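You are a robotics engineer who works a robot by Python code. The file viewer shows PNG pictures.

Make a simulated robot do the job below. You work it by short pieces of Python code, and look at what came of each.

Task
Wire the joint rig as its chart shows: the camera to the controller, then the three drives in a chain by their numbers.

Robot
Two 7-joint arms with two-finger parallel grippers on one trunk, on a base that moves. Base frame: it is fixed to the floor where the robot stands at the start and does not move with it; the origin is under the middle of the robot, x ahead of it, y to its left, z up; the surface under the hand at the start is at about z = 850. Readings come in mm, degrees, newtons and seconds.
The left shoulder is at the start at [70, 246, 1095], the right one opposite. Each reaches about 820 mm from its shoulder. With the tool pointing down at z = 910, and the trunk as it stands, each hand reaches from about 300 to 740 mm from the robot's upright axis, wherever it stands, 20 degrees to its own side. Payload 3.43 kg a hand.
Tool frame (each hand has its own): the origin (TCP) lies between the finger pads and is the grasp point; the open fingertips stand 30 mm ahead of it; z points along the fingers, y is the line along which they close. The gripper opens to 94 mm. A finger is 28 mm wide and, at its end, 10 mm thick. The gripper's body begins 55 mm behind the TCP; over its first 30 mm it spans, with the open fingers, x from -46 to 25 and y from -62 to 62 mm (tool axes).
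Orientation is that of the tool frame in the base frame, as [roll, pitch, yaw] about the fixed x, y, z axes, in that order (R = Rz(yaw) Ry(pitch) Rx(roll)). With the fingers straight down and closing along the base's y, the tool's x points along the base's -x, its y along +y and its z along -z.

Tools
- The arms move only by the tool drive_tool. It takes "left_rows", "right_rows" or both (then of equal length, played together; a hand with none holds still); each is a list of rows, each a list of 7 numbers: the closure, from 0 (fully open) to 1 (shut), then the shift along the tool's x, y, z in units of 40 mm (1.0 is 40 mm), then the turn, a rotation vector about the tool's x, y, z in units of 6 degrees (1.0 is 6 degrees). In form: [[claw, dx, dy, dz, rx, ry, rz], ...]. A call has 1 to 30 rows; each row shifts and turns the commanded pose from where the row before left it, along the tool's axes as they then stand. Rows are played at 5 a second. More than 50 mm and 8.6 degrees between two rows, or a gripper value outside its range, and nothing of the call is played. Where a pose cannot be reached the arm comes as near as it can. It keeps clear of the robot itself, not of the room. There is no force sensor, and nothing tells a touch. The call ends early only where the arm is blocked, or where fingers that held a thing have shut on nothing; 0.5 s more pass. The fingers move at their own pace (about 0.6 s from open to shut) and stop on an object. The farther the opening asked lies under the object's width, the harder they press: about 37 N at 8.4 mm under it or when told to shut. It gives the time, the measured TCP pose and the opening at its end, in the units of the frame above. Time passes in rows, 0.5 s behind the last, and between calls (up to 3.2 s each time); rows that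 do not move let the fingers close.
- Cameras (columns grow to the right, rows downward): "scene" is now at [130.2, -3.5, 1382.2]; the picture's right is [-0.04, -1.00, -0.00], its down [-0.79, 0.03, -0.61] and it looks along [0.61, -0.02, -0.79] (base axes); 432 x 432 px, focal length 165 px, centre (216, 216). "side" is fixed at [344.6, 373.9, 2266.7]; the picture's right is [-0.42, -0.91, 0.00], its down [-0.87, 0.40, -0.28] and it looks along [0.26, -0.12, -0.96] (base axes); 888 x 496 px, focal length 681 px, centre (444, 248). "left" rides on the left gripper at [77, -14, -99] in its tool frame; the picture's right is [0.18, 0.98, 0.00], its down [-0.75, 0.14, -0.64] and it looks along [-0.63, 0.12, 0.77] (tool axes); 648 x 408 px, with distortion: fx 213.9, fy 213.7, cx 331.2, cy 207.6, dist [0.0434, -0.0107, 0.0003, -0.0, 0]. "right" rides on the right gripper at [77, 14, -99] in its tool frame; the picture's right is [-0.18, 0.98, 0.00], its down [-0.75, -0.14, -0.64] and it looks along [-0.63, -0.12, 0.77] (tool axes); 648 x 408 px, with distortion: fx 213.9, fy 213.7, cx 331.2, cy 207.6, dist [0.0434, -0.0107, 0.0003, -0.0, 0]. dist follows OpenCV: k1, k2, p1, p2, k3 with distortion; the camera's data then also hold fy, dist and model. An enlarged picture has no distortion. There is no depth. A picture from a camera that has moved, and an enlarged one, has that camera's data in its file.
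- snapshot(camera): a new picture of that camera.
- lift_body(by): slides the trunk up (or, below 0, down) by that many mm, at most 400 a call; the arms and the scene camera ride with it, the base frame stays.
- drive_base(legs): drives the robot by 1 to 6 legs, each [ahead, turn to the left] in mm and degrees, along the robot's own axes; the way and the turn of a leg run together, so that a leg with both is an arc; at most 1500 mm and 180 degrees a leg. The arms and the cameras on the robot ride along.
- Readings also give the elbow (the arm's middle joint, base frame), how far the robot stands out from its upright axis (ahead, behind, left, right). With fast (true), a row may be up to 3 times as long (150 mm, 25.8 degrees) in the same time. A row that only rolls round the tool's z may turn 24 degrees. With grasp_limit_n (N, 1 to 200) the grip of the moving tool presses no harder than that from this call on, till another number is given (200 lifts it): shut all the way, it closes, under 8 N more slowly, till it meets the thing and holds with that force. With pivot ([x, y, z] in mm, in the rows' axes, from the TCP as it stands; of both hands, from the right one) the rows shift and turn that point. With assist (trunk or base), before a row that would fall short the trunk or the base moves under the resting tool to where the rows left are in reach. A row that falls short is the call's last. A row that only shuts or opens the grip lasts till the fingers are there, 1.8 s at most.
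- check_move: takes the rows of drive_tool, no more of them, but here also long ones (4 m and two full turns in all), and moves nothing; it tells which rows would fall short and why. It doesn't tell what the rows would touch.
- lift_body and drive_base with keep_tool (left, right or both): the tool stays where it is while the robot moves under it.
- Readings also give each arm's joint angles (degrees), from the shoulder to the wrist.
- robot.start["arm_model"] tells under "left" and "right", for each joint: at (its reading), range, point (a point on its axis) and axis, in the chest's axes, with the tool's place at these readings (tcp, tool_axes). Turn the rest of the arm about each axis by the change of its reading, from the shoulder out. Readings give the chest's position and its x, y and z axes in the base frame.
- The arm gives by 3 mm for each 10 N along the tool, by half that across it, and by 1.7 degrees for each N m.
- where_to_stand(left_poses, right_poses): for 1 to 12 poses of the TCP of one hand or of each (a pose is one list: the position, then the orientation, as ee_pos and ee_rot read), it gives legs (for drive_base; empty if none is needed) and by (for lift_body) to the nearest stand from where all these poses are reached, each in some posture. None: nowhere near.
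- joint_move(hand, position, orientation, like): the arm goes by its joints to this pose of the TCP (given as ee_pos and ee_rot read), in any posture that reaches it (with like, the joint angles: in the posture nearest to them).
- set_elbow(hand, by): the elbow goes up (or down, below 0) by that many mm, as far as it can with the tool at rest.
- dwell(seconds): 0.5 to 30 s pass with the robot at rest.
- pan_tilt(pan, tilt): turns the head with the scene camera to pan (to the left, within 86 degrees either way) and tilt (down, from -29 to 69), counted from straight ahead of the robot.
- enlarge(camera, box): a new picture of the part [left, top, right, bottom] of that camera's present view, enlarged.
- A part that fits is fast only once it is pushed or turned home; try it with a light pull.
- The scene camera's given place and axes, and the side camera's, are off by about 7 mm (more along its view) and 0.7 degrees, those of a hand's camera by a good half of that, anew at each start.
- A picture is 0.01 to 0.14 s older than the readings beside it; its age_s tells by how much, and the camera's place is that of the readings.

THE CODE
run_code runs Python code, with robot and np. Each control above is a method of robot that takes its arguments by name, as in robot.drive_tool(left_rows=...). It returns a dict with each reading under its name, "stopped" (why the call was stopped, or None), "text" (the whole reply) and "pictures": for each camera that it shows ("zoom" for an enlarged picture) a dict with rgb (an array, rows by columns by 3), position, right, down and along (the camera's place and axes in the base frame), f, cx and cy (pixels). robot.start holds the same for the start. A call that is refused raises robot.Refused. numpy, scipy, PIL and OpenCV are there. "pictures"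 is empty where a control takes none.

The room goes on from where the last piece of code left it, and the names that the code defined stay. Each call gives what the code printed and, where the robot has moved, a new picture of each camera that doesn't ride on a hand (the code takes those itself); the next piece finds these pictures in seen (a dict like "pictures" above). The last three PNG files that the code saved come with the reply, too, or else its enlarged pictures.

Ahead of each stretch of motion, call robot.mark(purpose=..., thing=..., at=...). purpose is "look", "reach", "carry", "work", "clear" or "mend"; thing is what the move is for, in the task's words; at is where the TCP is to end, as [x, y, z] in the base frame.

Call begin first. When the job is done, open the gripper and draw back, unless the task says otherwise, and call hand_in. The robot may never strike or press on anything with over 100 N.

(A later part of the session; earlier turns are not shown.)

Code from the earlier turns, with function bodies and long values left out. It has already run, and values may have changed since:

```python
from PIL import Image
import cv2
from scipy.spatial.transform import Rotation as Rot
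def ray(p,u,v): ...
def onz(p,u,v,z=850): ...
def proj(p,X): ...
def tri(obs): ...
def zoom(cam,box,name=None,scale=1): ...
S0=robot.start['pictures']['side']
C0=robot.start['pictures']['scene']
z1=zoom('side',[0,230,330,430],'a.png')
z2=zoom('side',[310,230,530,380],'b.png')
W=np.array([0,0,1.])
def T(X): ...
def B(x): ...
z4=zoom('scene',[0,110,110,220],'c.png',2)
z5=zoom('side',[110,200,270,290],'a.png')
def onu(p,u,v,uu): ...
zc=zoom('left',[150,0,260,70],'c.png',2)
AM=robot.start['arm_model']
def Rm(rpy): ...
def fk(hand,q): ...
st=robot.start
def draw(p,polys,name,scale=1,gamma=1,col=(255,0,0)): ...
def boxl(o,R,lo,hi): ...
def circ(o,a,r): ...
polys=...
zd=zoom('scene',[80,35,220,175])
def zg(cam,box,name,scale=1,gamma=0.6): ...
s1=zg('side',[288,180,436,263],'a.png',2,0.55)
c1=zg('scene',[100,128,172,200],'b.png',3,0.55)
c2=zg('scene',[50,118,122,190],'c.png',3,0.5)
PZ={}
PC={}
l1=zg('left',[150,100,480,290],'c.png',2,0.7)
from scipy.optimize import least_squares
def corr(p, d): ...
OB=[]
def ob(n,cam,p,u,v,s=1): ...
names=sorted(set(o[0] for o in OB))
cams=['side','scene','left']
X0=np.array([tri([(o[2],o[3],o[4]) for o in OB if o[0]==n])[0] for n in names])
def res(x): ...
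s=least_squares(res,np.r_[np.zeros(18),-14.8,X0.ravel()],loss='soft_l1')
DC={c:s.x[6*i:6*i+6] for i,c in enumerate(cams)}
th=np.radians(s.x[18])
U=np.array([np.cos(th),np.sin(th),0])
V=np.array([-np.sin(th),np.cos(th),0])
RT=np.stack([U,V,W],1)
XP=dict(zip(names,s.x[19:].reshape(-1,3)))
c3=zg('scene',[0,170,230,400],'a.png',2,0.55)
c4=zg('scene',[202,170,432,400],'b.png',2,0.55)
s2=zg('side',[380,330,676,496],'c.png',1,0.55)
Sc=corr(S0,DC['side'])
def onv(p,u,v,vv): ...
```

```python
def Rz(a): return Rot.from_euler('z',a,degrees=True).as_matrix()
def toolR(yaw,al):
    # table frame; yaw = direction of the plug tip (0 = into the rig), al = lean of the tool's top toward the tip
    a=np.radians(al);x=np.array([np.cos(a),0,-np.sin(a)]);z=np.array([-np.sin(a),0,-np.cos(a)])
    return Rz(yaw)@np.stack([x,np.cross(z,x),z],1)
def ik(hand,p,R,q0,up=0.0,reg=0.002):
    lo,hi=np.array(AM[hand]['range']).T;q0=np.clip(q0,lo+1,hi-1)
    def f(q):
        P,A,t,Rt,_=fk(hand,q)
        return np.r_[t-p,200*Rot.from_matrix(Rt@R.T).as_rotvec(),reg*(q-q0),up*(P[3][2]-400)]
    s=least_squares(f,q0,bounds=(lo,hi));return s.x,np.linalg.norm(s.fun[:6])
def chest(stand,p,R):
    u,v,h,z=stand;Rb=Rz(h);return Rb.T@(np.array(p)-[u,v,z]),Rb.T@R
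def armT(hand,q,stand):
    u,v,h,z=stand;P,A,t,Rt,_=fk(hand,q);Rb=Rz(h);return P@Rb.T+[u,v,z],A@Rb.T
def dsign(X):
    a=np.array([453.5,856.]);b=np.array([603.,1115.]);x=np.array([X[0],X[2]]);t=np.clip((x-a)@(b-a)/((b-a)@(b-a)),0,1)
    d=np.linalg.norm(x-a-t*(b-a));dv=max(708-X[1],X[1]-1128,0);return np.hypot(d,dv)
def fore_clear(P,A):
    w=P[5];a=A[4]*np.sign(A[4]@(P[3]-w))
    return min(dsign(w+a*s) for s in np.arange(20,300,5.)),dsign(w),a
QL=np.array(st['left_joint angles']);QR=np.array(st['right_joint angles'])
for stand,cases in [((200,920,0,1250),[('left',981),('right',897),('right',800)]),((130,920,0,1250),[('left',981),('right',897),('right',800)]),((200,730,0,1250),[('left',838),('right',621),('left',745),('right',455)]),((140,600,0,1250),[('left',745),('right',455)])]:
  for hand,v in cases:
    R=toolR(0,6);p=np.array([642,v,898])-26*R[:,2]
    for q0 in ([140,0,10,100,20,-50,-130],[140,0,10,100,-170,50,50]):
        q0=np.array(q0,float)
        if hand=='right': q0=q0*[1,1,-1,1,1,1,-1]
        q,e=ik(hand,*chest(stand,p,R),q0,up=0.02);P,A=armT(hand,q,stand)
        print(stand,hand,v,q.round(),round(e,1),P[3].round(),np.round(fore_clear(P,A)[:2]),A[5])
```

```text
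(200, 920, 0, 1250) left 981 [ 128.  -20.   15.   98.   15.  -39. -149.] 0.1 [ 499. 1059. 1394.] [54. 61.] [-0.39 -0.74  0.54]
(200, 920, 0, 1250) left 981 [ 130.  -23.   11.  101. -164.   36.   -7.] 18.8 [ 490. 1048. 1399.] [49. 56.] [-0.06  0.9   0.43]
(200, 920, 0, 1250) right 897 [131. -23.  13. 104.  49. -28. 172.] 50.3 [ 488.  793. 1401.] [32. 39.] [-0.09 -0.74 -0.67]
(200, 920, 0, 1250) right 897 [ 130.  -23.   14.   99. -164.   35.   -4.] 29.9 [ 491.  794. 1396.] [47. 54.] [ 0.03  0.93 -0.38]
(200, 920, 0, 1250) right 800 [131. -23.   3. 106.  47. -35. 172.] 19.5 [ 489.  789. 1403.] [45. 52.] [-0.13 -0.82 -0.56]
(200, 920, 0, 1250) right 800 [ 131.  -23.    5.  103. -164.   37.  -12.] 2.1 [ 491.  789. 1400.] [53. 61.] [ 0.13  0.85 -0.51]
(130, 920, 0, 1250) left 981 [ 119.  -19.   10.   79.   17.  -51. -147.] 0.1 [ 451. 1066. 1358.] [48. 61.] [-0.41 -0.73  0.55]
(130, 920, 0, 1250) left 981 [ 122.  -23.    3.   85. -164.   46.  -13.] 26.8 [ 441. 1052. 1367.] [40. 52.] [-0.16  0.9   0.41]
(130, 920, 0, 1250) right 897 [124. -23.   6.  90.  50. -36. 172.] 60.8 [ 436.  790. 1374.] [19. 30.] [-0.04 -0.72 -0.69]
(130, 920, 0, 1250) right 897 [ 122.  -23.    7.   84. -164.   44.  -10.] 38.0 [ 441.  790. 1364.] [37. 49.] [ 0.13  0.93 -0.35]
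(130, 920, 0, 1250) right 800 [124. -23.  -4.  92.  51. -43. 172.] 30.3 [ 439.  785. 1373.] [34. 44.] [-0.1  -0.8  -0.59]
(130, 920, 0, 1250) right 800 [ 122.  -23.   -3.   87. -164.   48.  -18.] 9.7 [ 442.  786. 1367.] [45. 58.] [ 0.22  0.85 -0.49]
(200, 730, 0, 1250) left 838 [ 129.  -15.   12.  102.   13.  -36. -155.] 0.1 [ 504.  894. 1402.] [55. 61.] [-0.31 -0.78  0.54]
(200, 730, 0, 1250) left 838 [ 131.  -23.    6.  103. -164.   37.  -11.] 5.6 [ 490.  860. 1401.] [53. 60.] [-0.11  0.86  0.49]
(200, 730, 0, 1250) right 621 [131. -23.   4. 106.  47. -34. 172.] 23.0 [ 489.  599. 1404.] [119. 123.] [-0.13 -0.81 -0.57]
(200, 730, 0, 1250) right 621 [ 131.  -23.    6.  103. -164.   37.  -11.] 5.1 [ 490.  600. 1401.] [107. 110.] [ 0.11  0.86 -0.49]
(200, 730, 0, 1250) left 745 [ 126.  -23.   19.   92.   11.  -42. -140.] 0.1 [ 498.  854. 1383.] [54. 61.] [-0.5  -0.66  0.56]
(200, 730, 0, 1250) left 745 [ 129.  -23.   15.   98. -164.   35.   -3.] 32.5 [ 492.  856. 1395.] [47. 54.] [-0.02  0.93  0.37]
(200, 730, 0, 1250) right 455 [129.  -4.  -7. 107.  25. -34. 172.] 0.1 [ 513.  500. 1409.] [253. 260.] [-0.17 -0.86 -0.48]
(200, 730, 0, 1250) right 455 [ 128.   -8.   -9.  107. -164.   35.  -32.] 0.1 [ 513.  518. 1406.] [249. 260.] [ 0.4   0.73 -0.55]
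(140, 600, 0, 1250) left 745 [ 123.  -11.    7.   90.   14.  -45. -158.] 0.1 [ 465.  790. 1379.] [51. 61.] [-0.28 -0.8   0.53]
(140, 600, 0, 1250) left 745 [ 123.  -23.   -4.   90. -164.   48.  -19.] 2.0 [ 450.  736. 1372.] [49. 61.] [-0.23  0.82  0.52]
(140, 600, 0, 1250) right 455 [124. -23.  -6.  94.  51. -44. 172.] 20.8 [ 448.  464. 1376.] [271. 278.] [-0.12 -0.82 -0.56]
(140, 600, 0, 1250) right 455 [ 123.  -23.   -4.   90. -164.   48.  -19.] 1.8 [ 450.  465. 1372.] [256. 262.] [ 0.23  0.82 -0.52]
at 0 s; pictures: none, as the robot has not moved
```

```python
for stand,cases in [((200,900,0,1250),[('left',981),('right',897),('right',800)]),((220,900,0,1250),[('left',981),('right',897),('right',800)]),((220,900,0,1180),[('left',981),('right',897)]),((200,730,0,1250),[('right',621),('right',455)])]:
  for hand,v in cases:
   for dz,uu in ((0,642),(300,680)):
    R=toolR(0,6);p=np.array([uu,v,898+dz])-26*R[:,2]
    q,e=ik(hand,*chest(stand,p,R),np.array([140,0,10,100,20,-50,-130.]),up=0.02);P,A=armT(hand,q,stand)
    print(stand,hand,v,q.round(),round(e,1),P[3].round(),np.round(fore_clear(P,A)[:2]),A[5])
stand=(0,0,14.5,1095)
for hand,n,yaw,q0 in (('left','wL',90,[146,-2,19,70,18,-92,-43]),('right','wR',-90,[146,-2,19,70,18,-92,-43])):
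    R=toolR(yaw,6);p=T(XP[n])-[0,0,5]-26*R[:,2]
    q,e=ik(hand,*chest(stand,p,R),np.array(q0,float));P,A=armT(hand,q,stand);print(hand,q,e,P[3])
cz=zg('scene',[300,190,432,322],'a.png',3,0.7)
sz=zg('side',[700,140,888,310],'b.png',2,0.7)
```

```text
(200, 900, 0, 1250) left 981 [ 129.  -18.   14.  100.   14.  -38. -151.] 0.1 [ 501. 1050. 1398.] [55. 61.] [-0.36 -0.76  0.54]
(200, 900, 0, 1250) left 981 [ 158.   -8.   19.   88.   28.  -89. -134.] 0.0 [ 401. 1096. 1505.] [316. 314.] [-0.57 -0.6   0.56]
(200, 900, 0, 1250) right 897 [ 125.  -23.   21.   90.    9.  -43. -136.] 0.1 [ 500.  777. 1380.] [54. 62.] [ 0.54 -0.63 -0.56]
(200, 900, 0, 1250) right 897 [ 154.  -14.   26.   78.   31.  -92. -124.] 0.1 [ 417.  737. 1487.] [315. 314.] [ 0.66 -0.48 -0.57]
(200, 900, 0, 1250) right 800 [ 129.  -16.   13.  101.   13.  -36. -154.] 0.1 [ 503.  740. 1401.] [55. 62.] [ 0.33 -0.78 -0.54]
(200, 900, 0, 1250) right 800 [ 159.   -7.   17.   90.   28.  -88. -136.] 0.0 [ 397.  697. 1508.] [316. 314.] [ 0.55 -0.62 -0.56]
(220, 900, 0, 1250) left 981 [ 131.  -18.   15.  104.   14.  -34. -152.] 0.1 [ 515. 1047. 1406.] [56. 62.] [-0.36 -0.76  0.54]
(220, 900, 0, 1250) left 981 [ 162.   -7.   21.   93.   28.  -87. -134.] 0.0 [ 405. 1100. 1513.] [316. 314.] [-0.57 -0.6   0.56]
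(220, 900, 0, 1250) right 897 [ 128.  -23.   23.   95.    7.  -40. -135.] 0.1 [ 514.  778. 1388.] [55. 62.] [ 0.55 -0.62 -0.56]
(220, 900, 0, 1250) right 897 [ 157.  -13.   28.   84.   30.  -90. -124.] 0.0 [ 422.  732. 1497.] [316. 314.] [ 0.66 -0.48 -0.57]
(220, 900, 0, 1250) right 800 [ 131.  -16.   14.  106.   13.  -33. -154.] 0.1 [ 517.  742. 1409.] [56. 62.] [ 0.32 -0.78 -0.54]
(220, 900, 0, 1250) right 800 [ 163.   -6.   19.   95.   27.  -86. -136.] 0.0 [ 401.  693. 1516.] [316. 314.] [ 0.55 -0.62 -0.56]
(220, 900, 0, 1180) left 981 [ 142.  -15.   19.  108.   15.  -43. -148.] 0.1 [ 481. 1062. 1382.] [53. 62.] [-0.4  -0.74  0.54]
(220, 900, 0, 1180) left 981 [ 165.   -6.   21.   85.   34. -102. -127.] 0.0 [ 393. 1105. 1449.] [312. 314.] [-0.64 -0.52  0.57]
(220, 900, 0, 1180) right 897 [ 140.  -23.   25.   99.   18.  -48. -138.] 0.1 [ 478.  776. 1365.] [51. 62.] [ 0.52 -0.65 -0.56]
(220, 900, 0, 1180) right 897 [ 159.  -12.   28.   75.   36. -105. -117.] 0.0 [ 414.  727. 1433.] [310. 314.] [ 0.72 -0.39 -0.58]
(200, 730, 0, 1250) right 621 [ 129.  -15.   12.  102.   13.  -36. -155.] 0.1 [ 504.  565. 1403.] [106. 107.] [ 0.31 -0.78 -0.54]
(200, 730, 0, 1250) right 621 [ 160.   -6.   16.   91.   28.  -88. -137.] 0.0 [ 396.  524. 1509.] [329. 326.] [ 0.53 -0.64 -0.56]
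(200, 730, 0, 1250) right 455 [ 130.    5.   -2.  107.    4.  -33. -172.] 0.1 [ 511.  459. 1411.] [259. 260.] [ 0.07 -0.86 -0.51]
(200, 730, 0, 1250) right 455 [ 163.    1.   -4.   96.   25.  -86. -158.] 0.0 [ 384.  476. 1518.] [404. 403.] [ 0.26 -0.81 -0.53]
left [130.23 -17.5   27.22  76.65  10.14 -59.13 -54.74] 8.561358864205912e-05 [ 248.55  215.64 1250.61]
right [156.22  25.94 -13.73 114.9   -7.56 -42.98 -72.97] 0.00020183904308374243 [ 288.52 -316.9  1318.93]
at 0 s; pictures: a.png, b.png
```

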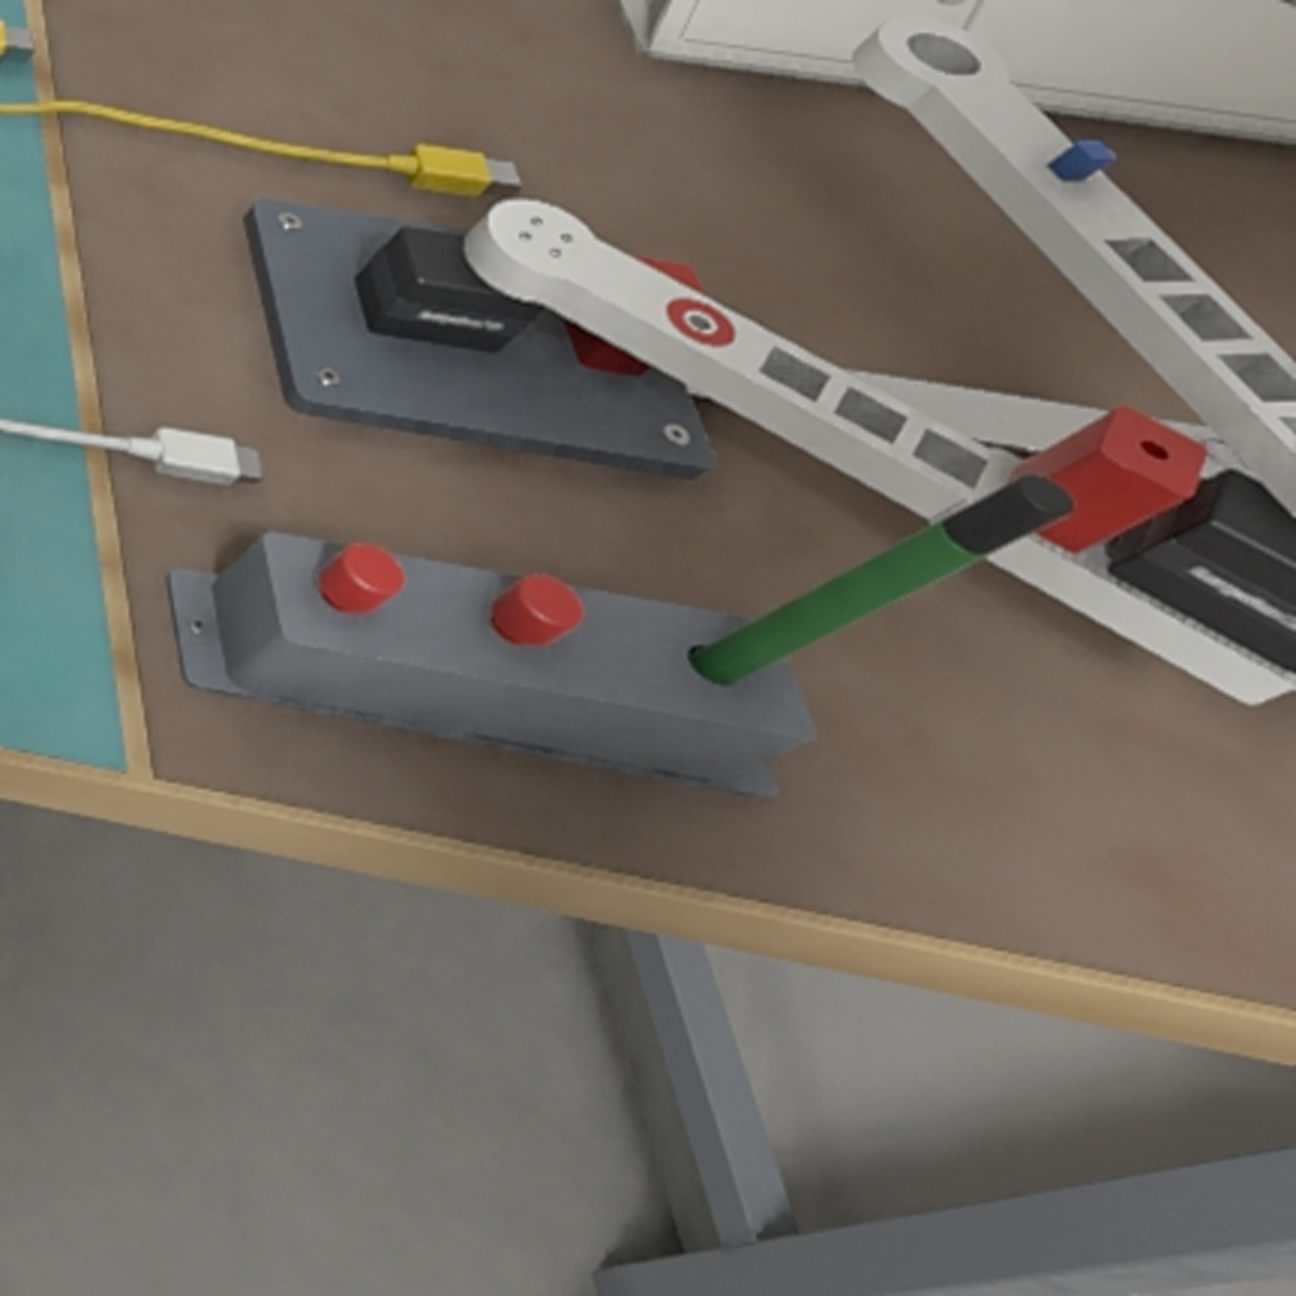

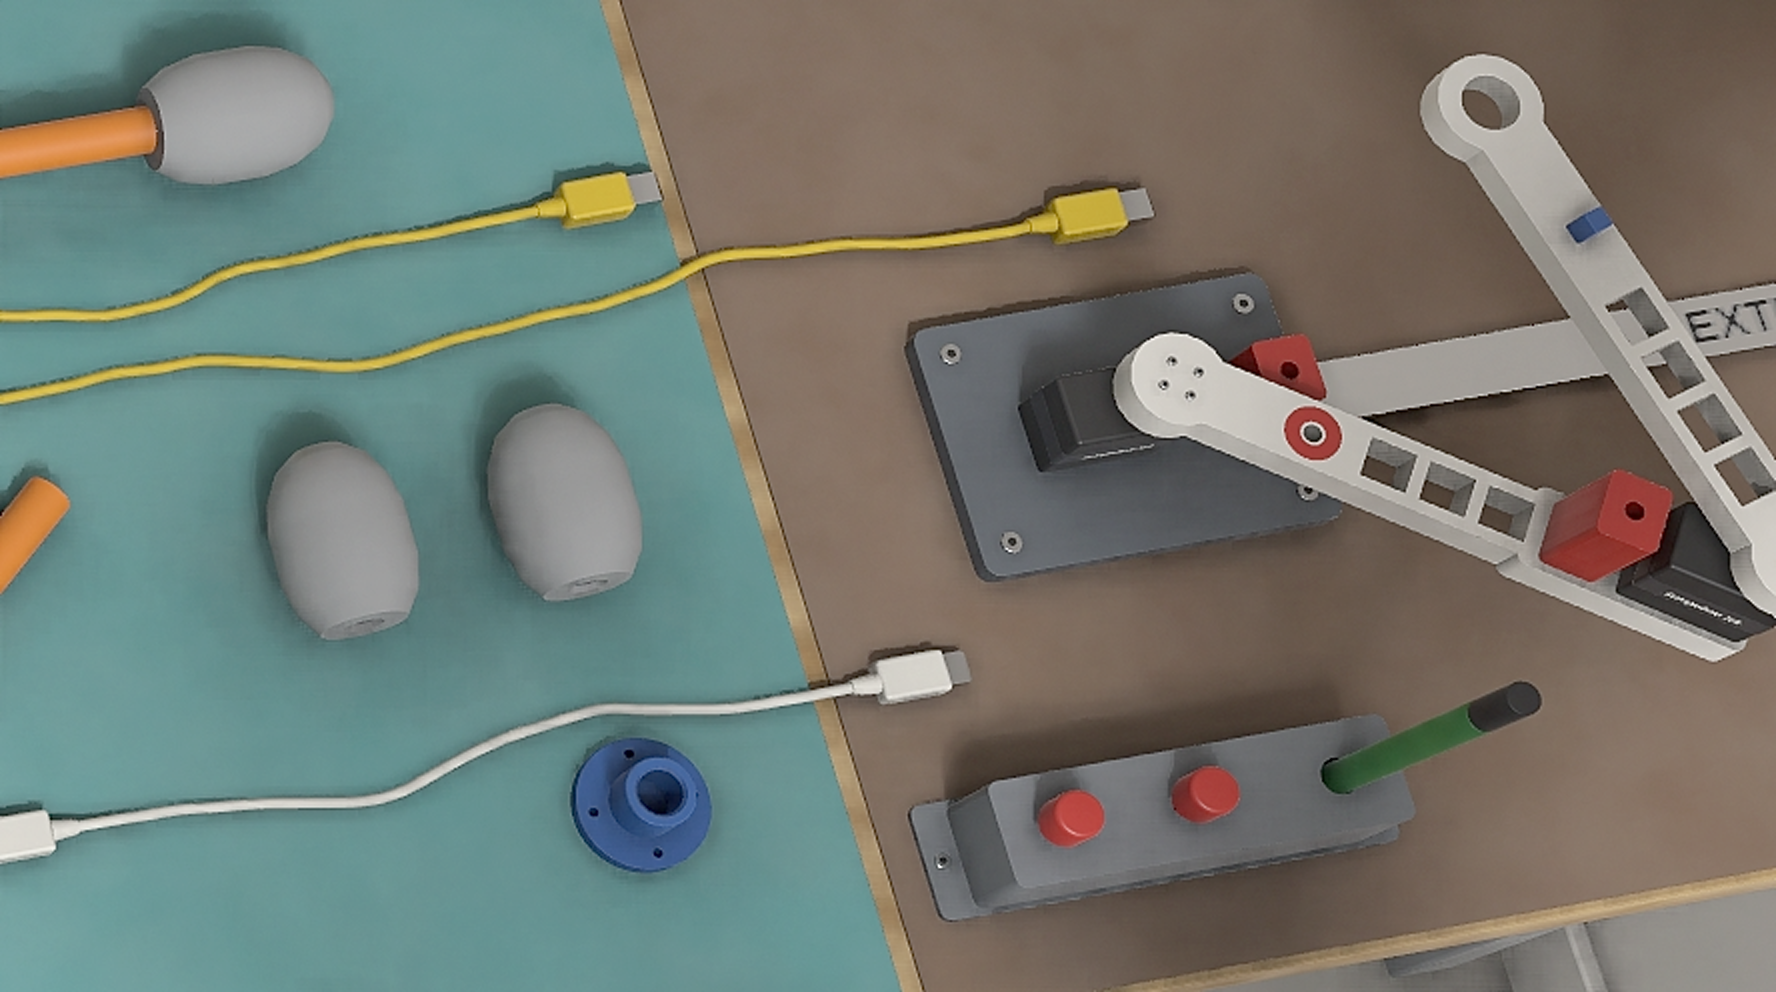

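```python
czc=corr(cz,DC['scene']);szc=corr(sz,DC['side'])
for n,a,b in [('pen',(1043,497),(1521,700)),('knob1',(368,570),(1076,814)),('knob2',(548,601),(1211,790)),('hub',(546,236),(1181,377)),('redblk',(1155,449),(1634,511)),('ring',(943,52),(1490,102)),('screw',(328,377),(1011,542))]:
    X,e=tri([(czc,a[0]/3,a[1]/3),(szc,b[0]/2,b[1]/2)]);print(n,T(X),e)
from scipy.spatial.transform import Slerp
last=st
def meas(h,r=None):
    r=r or last; return np.array(r[h+'_ee_pos'],float),Rm(r[h+'_ee_rot'])
def measT(h,r=None):
    p,R=meas(h,r);return T(p),RT.T@R
CMD={h:list(measT(h))+[0.0] for h in('left','right')}
def rows_for(h,poses,start=None):
    p,R=(start or CMD[h])[:2];rows=[]
    for (q,Q,c) in poses:
        rows.append([float(c)]+list(R.T@(q-p)/40)+list(np.degrees(Rot.from_matrix(R.T@Q).as_rotvec())/6));p,R=q,Q
    return [[float(x) for x in r] for r in rows]
def bez(pts,t):
    pts=[np.array(x,float) for x in pts]
    while len(pts)>1: pts=[(1-t)*a+t*b for a,b in zip(pts[:-1],pts[1:])]
    return pts[0]
def ease(t,a=0.2):
    v=1/(1-a)
    return v*t*t/(2*a) if t<a else (1-v*(1-t)**2/(2*a) if t>1-a else v*(t-a/2))
def path(h,p,R=None,c=None,n=10,via=(),start=None,e=0.2,rot_end=1.0):
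    p0,R0,c0=start or CMD[h];R=R0 if R is None else R;c=c0 if c is None else c
    rv=Rot.from_matrix(R0.T@R).as_rotvec();out=[]
    ts=np.linspace(0,1,200);PP=np.array([bez([p0,*via,p],t) for t in ts]);L=np.r_[0,np.cumsum(np.linalg.norm(np.diff(PP,axis=0),axis=1)+1e-9)];L/=L[-1]
    for i in range(1,n+1):
        t=ease(i/n,e) if e else i/n
        out.append((bez([p0,*via,p],np.interp(t,L,ts)),R0@Rot.from_rotvec(rv*min(1,t/rot_end)).as_matrix(),c))
    return out
def show(r):
    print('t',r['time'],'stopped',r['stopped'],'chest',T(r['chest position']),'base',r['robot x, y, heading'])
    for h in('left','right'):
        p,R=measT(h,r);print(' ',h,p,'err',p-CMD[h][0],'rot',np.degrees(Rot.from_matrix(R@CMD[h][1].T).as_rotvec()),'w',r[h+'_gripper_width'],'q',np.round(r[h+'_joint angles']),'elb',T(r[h+'_elbow']).round())
def play(left=None,right=None,check=False,**kw):
    global last
    a={}
    if left: a['left_rows']=rows_for('left',left)
    if right: a['right_rows']=rows_for('right',right)
    if check:
        for k,v in a.items(): v=np.array(v);print(k,len(v),'max mm',np.linalg.norm(v[:,1:4],axis=1).max()*40,'max deg',np.linalg.norm(v[:,4:],axis=1).max()*6)
        r=robot.check_move(**a);print(r['text']);return r
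    r=robot.drive_tool(**a,**kw);last=r
    if left: CMD['left']=list(left[-1])
    if right: CMD['right']=list(right[-1])
    show(r)
    if r['stopped']: print(r['text'])
    return r
def opn(w): return 1-w/94.
print(CMD)
AL=6
RwL=toolR(90,AL);RwR=toolR(-90,AL)
pL1=T(XP['wL'])+[0,-11,75];pR1=T(XP['wR'])+[0,11,75]
PL=path('left',pL1,RwL,opn(40),18,via=[pL1+[0,0,130]],rot_end=0.92)
PR=path('right',pR1,RwR,opn(40),18,via=[pR1+[0,-60,190],pR1+[0,0,170]],rot_end=0.9)
play(PL,PR,check=True);
for x in PR: print(x[0])
```

```text
pen [ 441.06 -382.5   998.23] [0.08, 0.08]
knob1 [ 443.61 -273.08  906.74] [0.12, 0.12]
knob2 [ 443.23 -322.37  908.13] [0.21, 0.21]
hub [ 592.23 -357.74  912.78] [0.0, 0.0]
redblk [ 507.3  -477.41  948.22] [0.14, 0.14]
ring [ 659.97 -470.61  961.38] [0.06, 0.06]
screw [ 554.21 -305.03  862.03] [0.03, 0.03]
{'left': [array([ 521.25,  261.83, 1082.4 ]), array([[-0.97, -0.25,  0.  ],
       [-0.25,  0.97,  0.  ],
       [-0.  ,  0.  , -1.  ]]), 0.0], 'right': [array([ 473.59, -544.89, 1072.2 ]), array([[-0.97, -0.25, -0.  ],
       [-0.25,  0.97,  0.  ],
       [ 0.  ,  0.  , -1.  ]]), 0.0]}
left_rows 18 max mm 18.50517897296811 max deg 7.896687760747156
right_rows 18 max mm 29.216695811190434 max deg 5.841021309306279
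every row is in reach
[ 474.21 -540.98 1073.08]
[ 476.07 -529.23 1075.69]
[ 479.13 -509.62 1079.9 ]
[ 483.26 -482.71 1085.31]
[ 487.51 -454.27 1090.44]
[ 491.66 -425.67 1094.74]
[ 495.68 -396.9  1097.84]
[ 499.54 -367.97 1099.14]
[ 503.17 -339.05 1097.56]
[ 506.44 -310.76 1091.25]
[ 509.07 -285.21 1077.61]
[ 510.74 -265.98 1055.89]
[ 511.54 -254.22 1029.24]
[ 511.86 -247.86 1000.75]
[ 511.96 -244.92  973.16]
[ 511.98 -244.01  952.89]
[ 511.98 -243.82  940.72]
[ 511.98 -243.81  936.66]
at 0 s; pictures: scene, side
```

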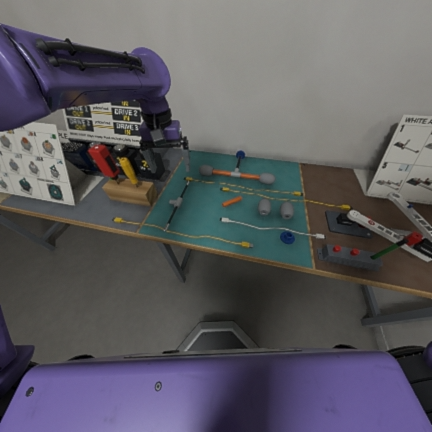

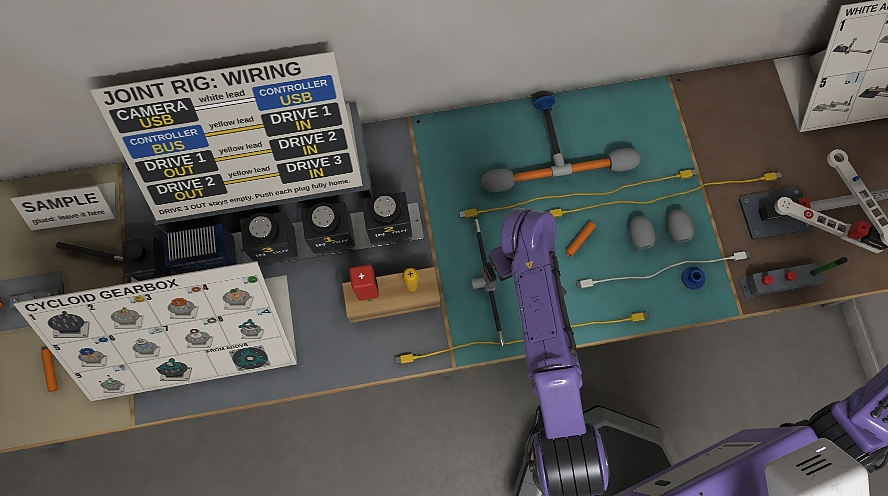

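```python
import time
t0=time.time()
def mosaic(cam,n=3):
    Wd,H={'left':(648,408),'right':(648,408),'scene':(432,432),'side':(888,496)}[cam]
    out=[]
    for j in range(n):
        for i in range(n):
            out.append(zoom(cam,[max(0,i*Wd/n-6),max(0,j*H/n-4),min(Wd,(i+1)*Wd/n+6),min(H,(j+1)*H/n+4)]))
    return out
VW={}
def keep(name,cam,tiles):
    VW[name]=dict(cam=cam,tiles=tiles,r={k:v for k,v in last.items() if k not in('pictures','arm_model')})
keep('L0','left',mosaic('left'));keep('R0','right',mosaic('right'))
print(time.time()-t0)
print([(round(t['f']),round(t['cx']),round(t['cy']),t['rgb'].shape) for t in VW['R0']['tiles']])
draw(robot.start['pictures']['right'],[],'a.png',2,0.7)
```

```text
4.584425926208496
[(641, 963, 606, (411, 648, 3)), (617, 344, 587, (411, 648, 3)), (645, -276, 606, (411, 648, 3)), (618, 928, 215, (411, 648, 3)), (612, 344, 216, (411, 648, 3)), (617, -249, 215, (411, 648, 3)), (644, 966, -174, (411, 648, 3)), (616, 344, -161, (411, 648, 3)), (645, -275, -174, (411, 648, 3))]
at 0 s; pictures: a.png
```

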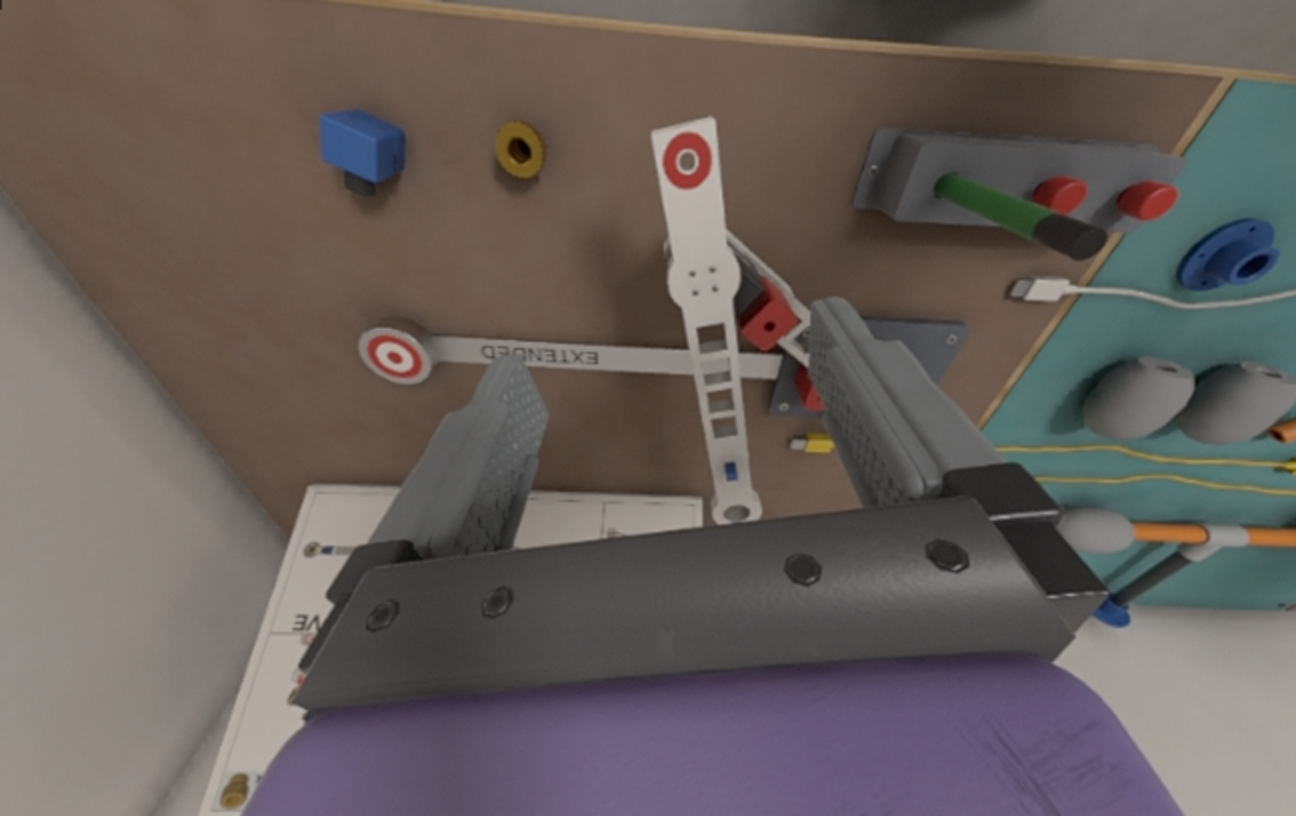

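```python
def zbox(cam,u,v,k=6):
    Wd,H={'left':(648,408),'right':(648,408),'scene':(432,432),'side':(888,496)}[cam]
    w,h=int(round(Wd/k)),int(round(H/k));x=int(np.clip(round(u-w/2),0,Wd-w));y=int(np.clip(round(v-h/2),0,H-h))
    return zoom(cam,[x,y,x+w,y+h])
VW['L0']['tiles']+=[zbox('left',250,165),zbox('left',400,190),zc]
VW['R0']['tiles']+=[zbox('right',260,198),zbox('right',412,170),zbox('right',520,145)]
keep('C0','scene',mosaic('scene',4)+[c1,c2,cz]+list(PC.values()))
keep('S0','side',mosaic('side',6)+[s1,z5]+list(PZ.values()))
pL1=T(XP['wL'])+[0,-7.3,75];pR1=T(XP['wR'])+[0,7.3,75]
PL=path('left',pL1,RwL,opn(36),18,via=[pL1+[0,0,130]],rot_end=0.92)
PR=path('right',pR1,RwR,opn(36),18,via=[pR1+[0,-60,190],pR1+[0,0,170]],rot_end=0.9)
robot.mark(purpose='reach',thing='white lead, both plugs',at=B(pL1).tolist())
r=play(PL,PR)
print(r['pictures'].keys())
keep('L1','left',mosaic('left'));keep('R1','right',mosaic('right'))
def snap(cam,name=None,scale=2,gamma=0.7):
    p=robot.snapshot(camera=cam)['pictures'][cam]
    if name: draw(p,[],name,scale,gamma)
    return p
a=snap('left','a.png');b=snap('right','b.png')
```

```text
t 4.0 stopped None chest [  -0.14    2.13 1095.3 ] base [1.0, -4.0, 0.1]
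  left [509.05  75.75 936.1 ] err [-1.88 -1.32 -0.56] rot [ 0.    0.3  -0.03] w 36.1 q [126.  -5.  46.  76. -12. -72. -35.] elb [ 257.  272. 1250.]
  right [ 512.35 -247.    935.8 ] err [ 0.37  0.51 -0.86] rot [-0.1   0.1   0.31] w 36.2 q [ 152.   -7.  -28.  115.   48.  -57. -107.] elb [ 277. -160. 1339.]
dict_keys([])
at 4 s; pictures: scene, side, a.png, b.png
```

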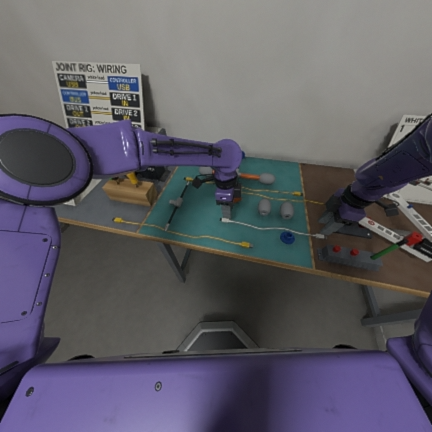

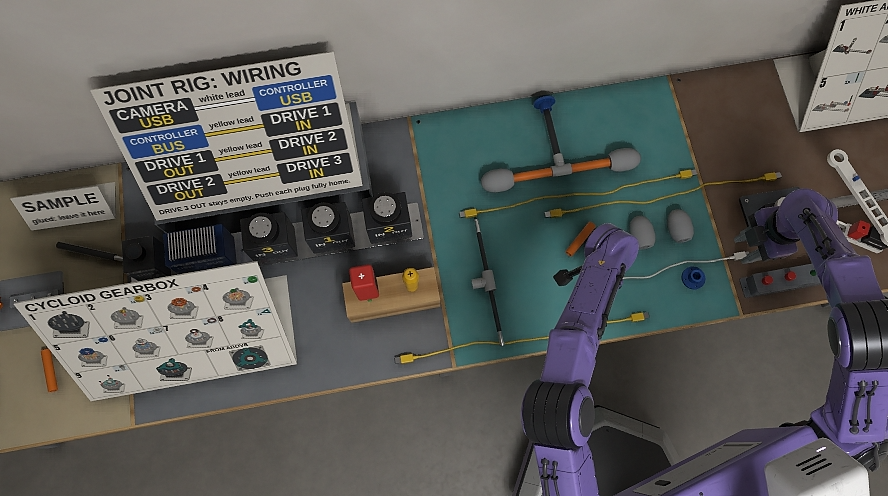

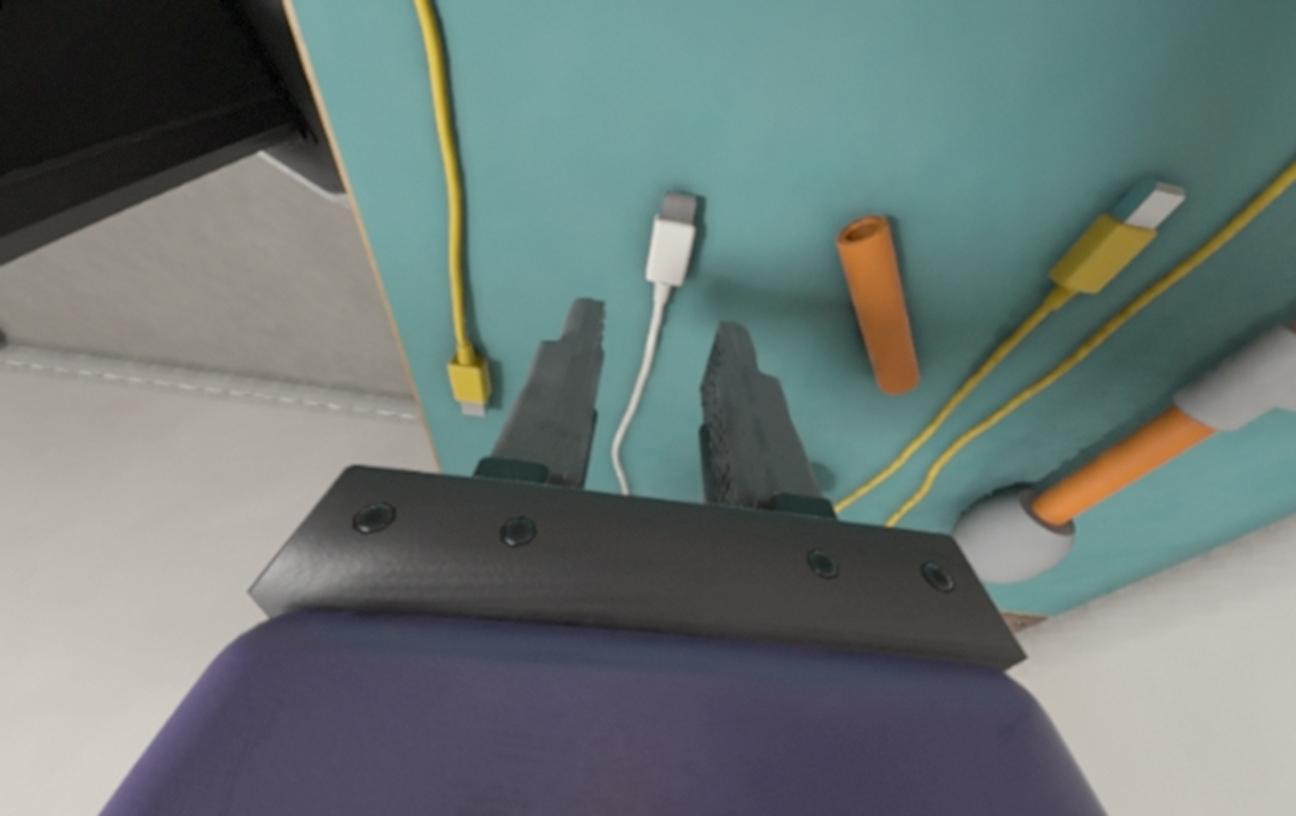

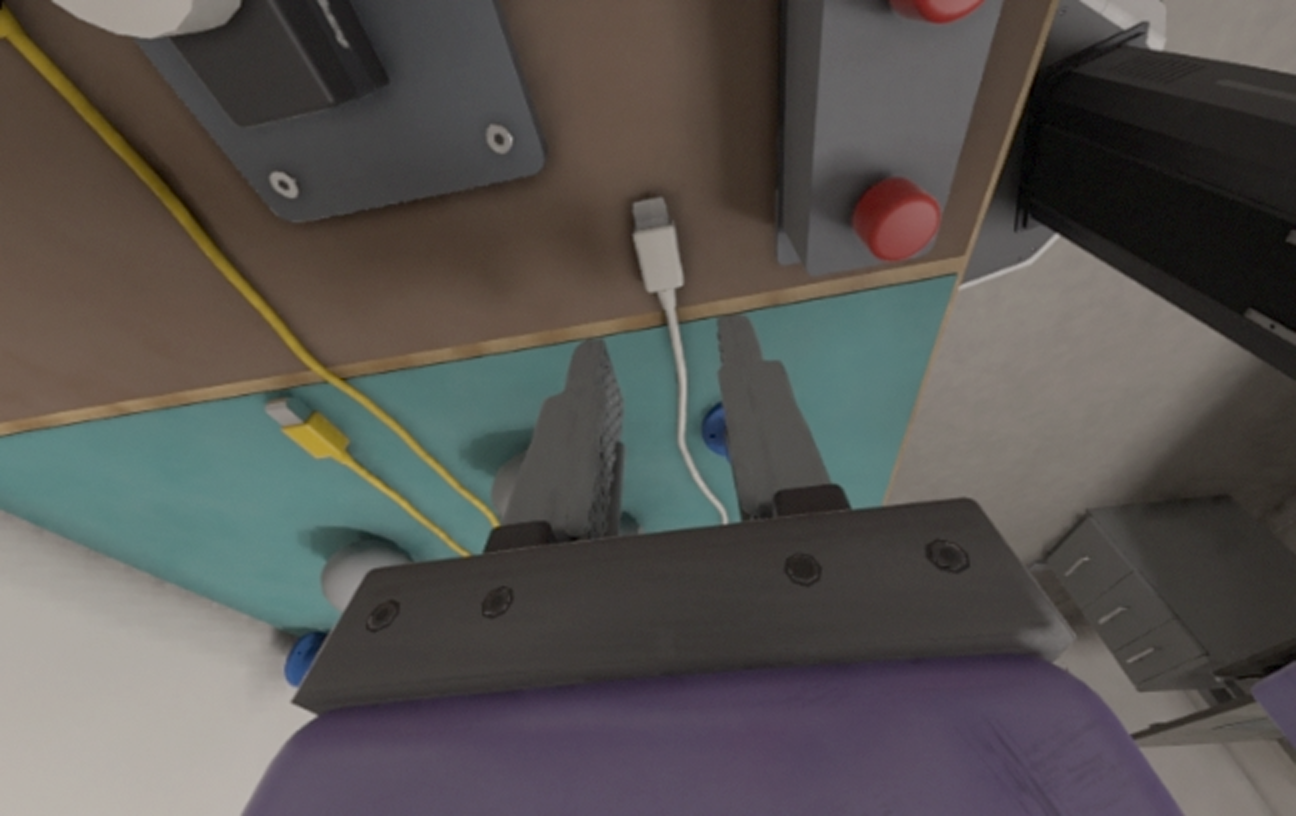

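```python
VW['L1']['tiles']+=[zbox('left',335,122),zbox('left',328,172),zbox('left',555,118),zbox('left',235,192)]
VW['R1']['tiles']+=[zbox('right',330,125),zbox('right',332,180),zbox('right',153,215),zbox('right',195,80)]
np.set_printoptions(precision=3)
for n in ('L0','L1','R0','R1'):
    v=VW[n];p,R=meas(v['cam'],v['r'])
    for t in v['tiles'][:2]:
        Rc=np.stack([t['right'],t['down'],t['along']],1);print(n,t['position'],R.T@(t['position']-p),Rot.from_matrix(R.T@Rc).as_euler('ZXZ',degrees=True))
    P,A,tc,Rt,_=fk(v['cam'],v['r'][v['cam']+'_joint angles']);print('   fk',tc+v['r']['chest position']-p,v['r']['chest position'])
np.set_printoptions(precision=2)
keep('C1','scene',[zbox('scene',226,200),zbox('scene',335,222),zbox('scene',226,155),zbox('scene',370,185)])
keep('S1','side',[zbox('side',600,255),zbox('side',790,225),zbox('side',556,212)])
print(VW['C1']['tiles'][0]['position'])
T_=VW['C1']['tiles']
Image.fromarray((255*(np.vstack([np.hstack([T_[2]['rgb'],T_[3]['rgb']]),np.hstack([T_[0]['rgb'],T_[1]['rgb']])])/255)**0.6).astype(np.uint8)).resize((1296,1296),Image.BICUBIC).save('a.png')
T_=VW['S1']['tiles']
Image.fromarray((255*(np.vstack([T_[0]['rgb'],T_[1]['rgb']])/255)**0.6).astype(np.uint8)).save('b.png')
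```

```text
L0 [ 492.9  108.2 1181.7] [ 77.127 -14.8   -99.435] [-100.633   39.837 -179.999]
L0 [ 492.9  108.2 1181.7] [ 77.127 -14.8   -99.435] [-100.633   39.837 -179.999]
   fk [-1.444  1.451  1.01 ] [0.3, 2.0, 1094.8]
L1 [ 520.8   34.  1025.7] [ 77.702 -13.859 -98.189] [-100.552   39.835  179.871]
L1 [ 520.8   34.  1025.7] [ 77.702 -13.859 -98.189] [-100.552   39.835  179.871]
   fk [-0.133  2.279  0.626] [0.4, 2.1, 1095.3]
R0 [ 243.9 -630.5 1172. ] [ 78.2    15.774 -99.773] [-79.314  39.989 179.92 ]
R0 [ 243.9 -630.5 1172. ] [ 78.2    15.774 -99.773] [-79.314  39.989 179.92 ]
   fk [-0.074  1.823 -0.099] [0.3, 2.0, 1094.8]
R1 [ 399.3 -448.1 1028.1] [  76.848   14.213 -100.708] [-79.091  39.859 179.864]
R1 [ 399.3 -448.1 1028.1] [  76.848   14.213 -100.708] [-79.091  39.859 179.864]
   fk [-0.516  1.154  0.408] [0.4, 2.1, 1095.3]
[ 130.3   -3.3 1382.7]
at 4 s; pictures: a.png, b.png
```

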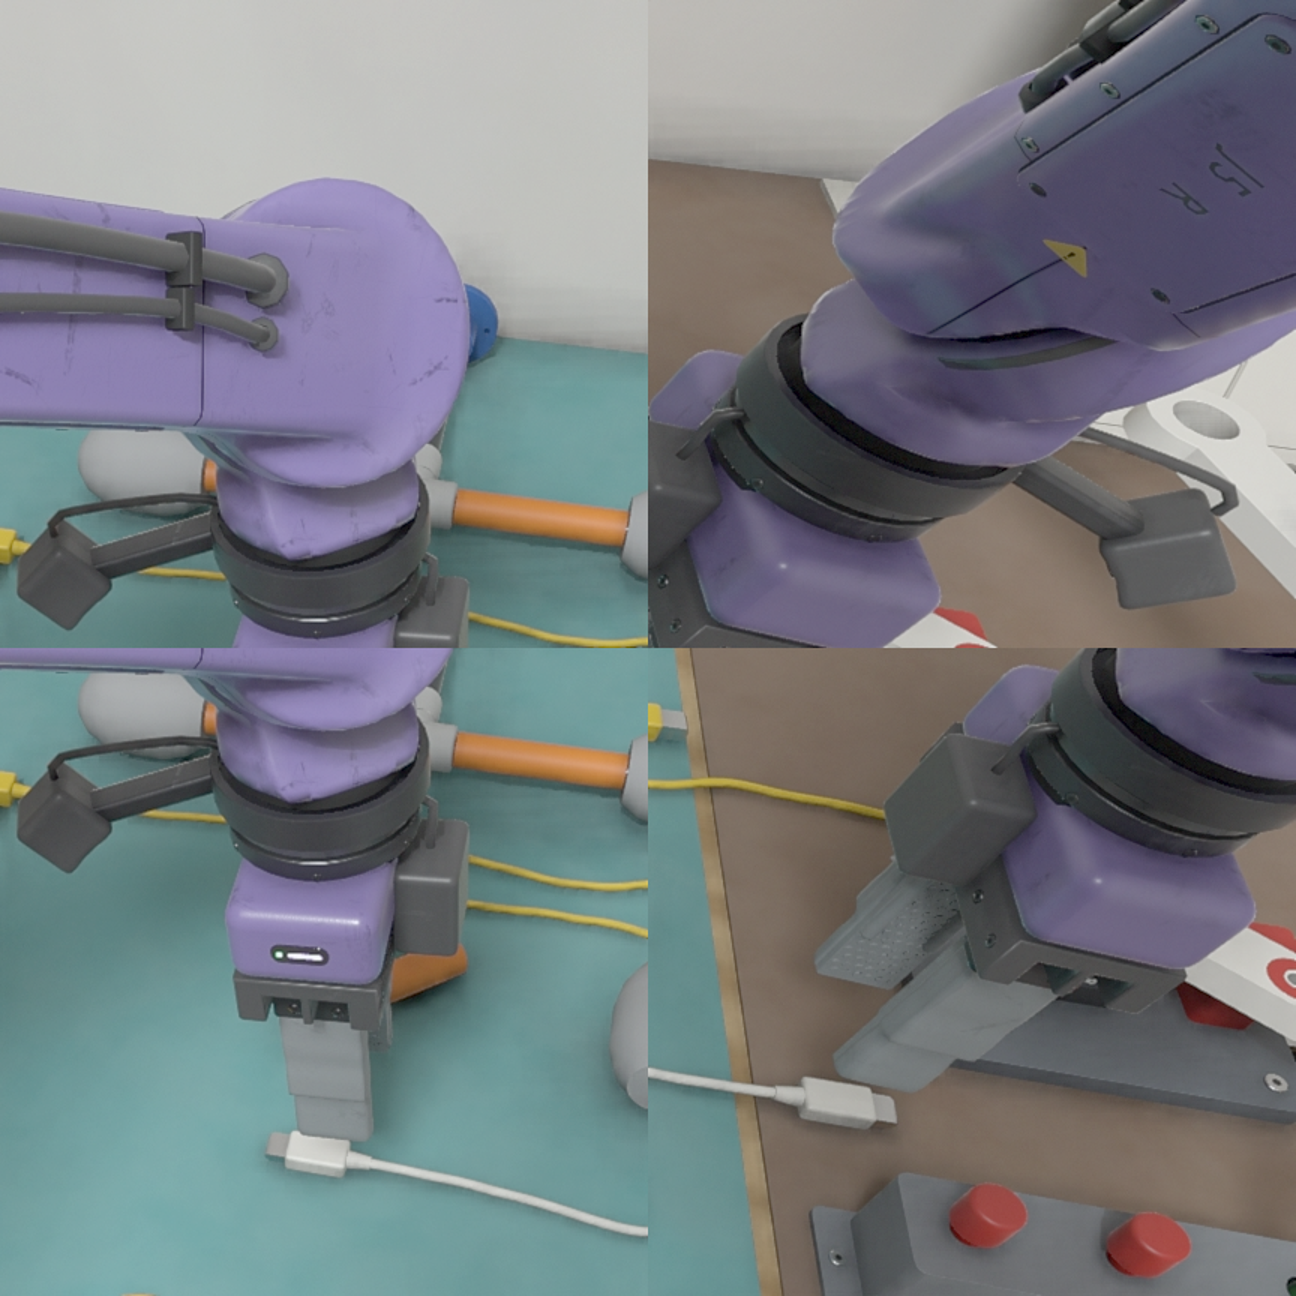

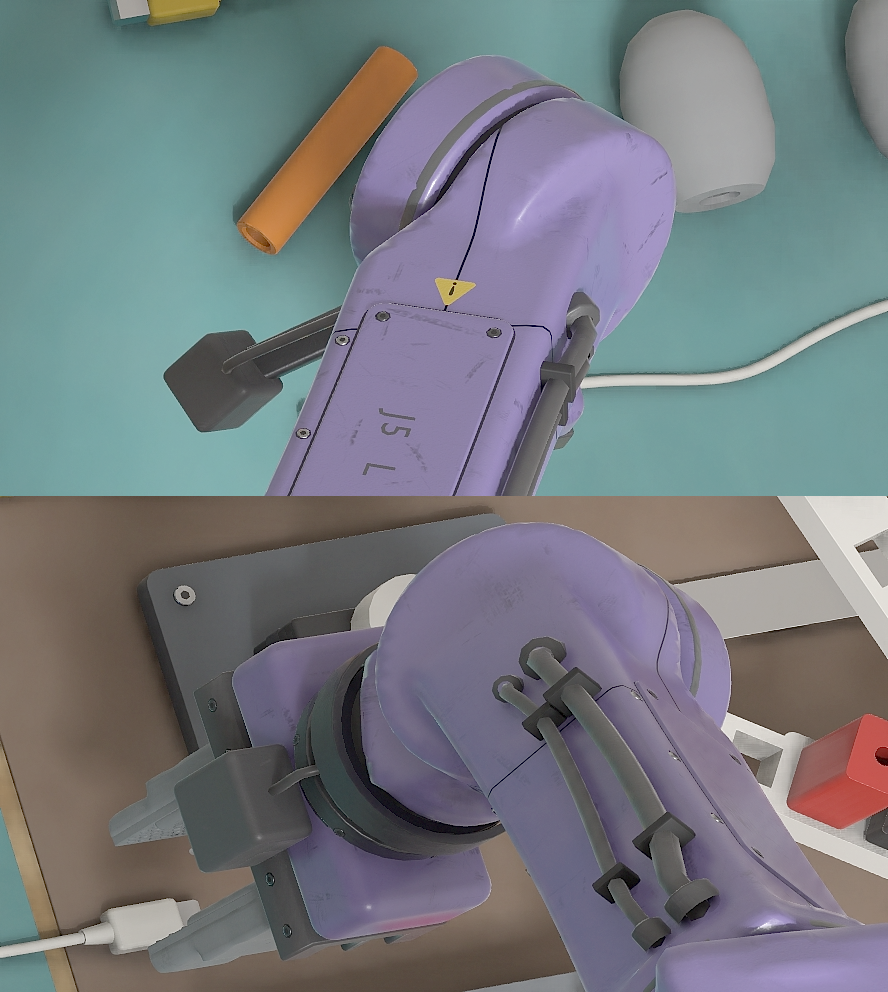

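```python
MT={'left':np.array([77.3,-14.4,-99.3]),'right':np.array([77.3,14.4,-99.3])}
MR={'left':Rot.from_euler('ZXZ',[-100.6,39.85,180],degrees=True).as_matrix(),'right':Rot.from_euler('ZXZ',[-79.4,39.85,180],degrees=True).as_matrix()}
def campose(t):
    R=np.stack([t['right'],t['down'],t['along']],1).astype(float);u_,_,vt=np.linalg.svd(R)
    return T(t['position']),RT.T@u_@vt
def tool_from_cam(h,t):
    p,R=campose(t);R=R@MR[h].T;return p-R@MT[h],R
for h,a,b in(('left','L0','L1'),('right','R0','R1')):
    p0,R0=tool_from_cam(h,VW[a]['tiles'][0]);p1,R1=tool_from_cam(h,VW[b]['tiles'][0]);pm,Rm_=measT(h,st)
    dR=Rm_.T@CMD[h][1];dp=Rm_.T@(CMD[h][0]-pm)
    print(h,B(p0),Rot.from_matrix(RT@R0).as_euler('xyz',degrees=True),p1,p1-(p0+R0@dp),np.degrees(Rot.from_matrix(R1@(R0@dR).T).as_rotvec()),p1-CMD[h][0],np.degrees(Rot.from_matrix(R1@CMD[h][1].T).as_rotvec()))
def sheet(ims,name,cols=2,gamma=0.7,scale=1):
    ims=[(255*(i/255.)**gamma).astype(np.uint8) for i in ims]
    h=max(i.shape[0] for i in ims);w=max(i.shape[1] for i in ims);rows=-(-len(ims)//cols);S=np.zeros((h*rows,w*cols,3),np.uint8)
    for k,i in enumerate(ims): S[k//cols*h:k//cols*h+i.shape[0],k%cols*w:k%cols*w+i.shape[1]]=i
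    if scale!=1:S=cv2.resize(S,None,fx=scale,fy=scale,interpolation=cv2.INTER_CUBIC)
    Image.fromarray(S).save(name)
sheet([t['rgb'] for t in VW['L0']['tiles'][9:11]+VW['L1']['tiles'][9:13]],'a.png')
sheet([t['rgb'] for t in VW['R0']['tiles'][9:12]+VW['R1']['tiles'][9:12]],'b.png')
```

```text
left [ 570.34  122.64 1082.52] [-180.      0.09 -179.97] [509.5   76.04 934.93] [-1.72 -0.69 -1.87] [ 0.    0.37 -0.02] [-1.42 -1.02 -1.73] [-0.    0.39  0.01]
right [ 321.41 -644.89 1072.87] [179.98   0.13 179.97] [ 512.96 -246.76  937.25] [ 1.49 -0.13  0.05] [-0.07  0.18  0.12] [0.99 0.75 0.59] [-0.11  0.03  0.1 ]
at 4 s; pictures: a.png, b.png
```

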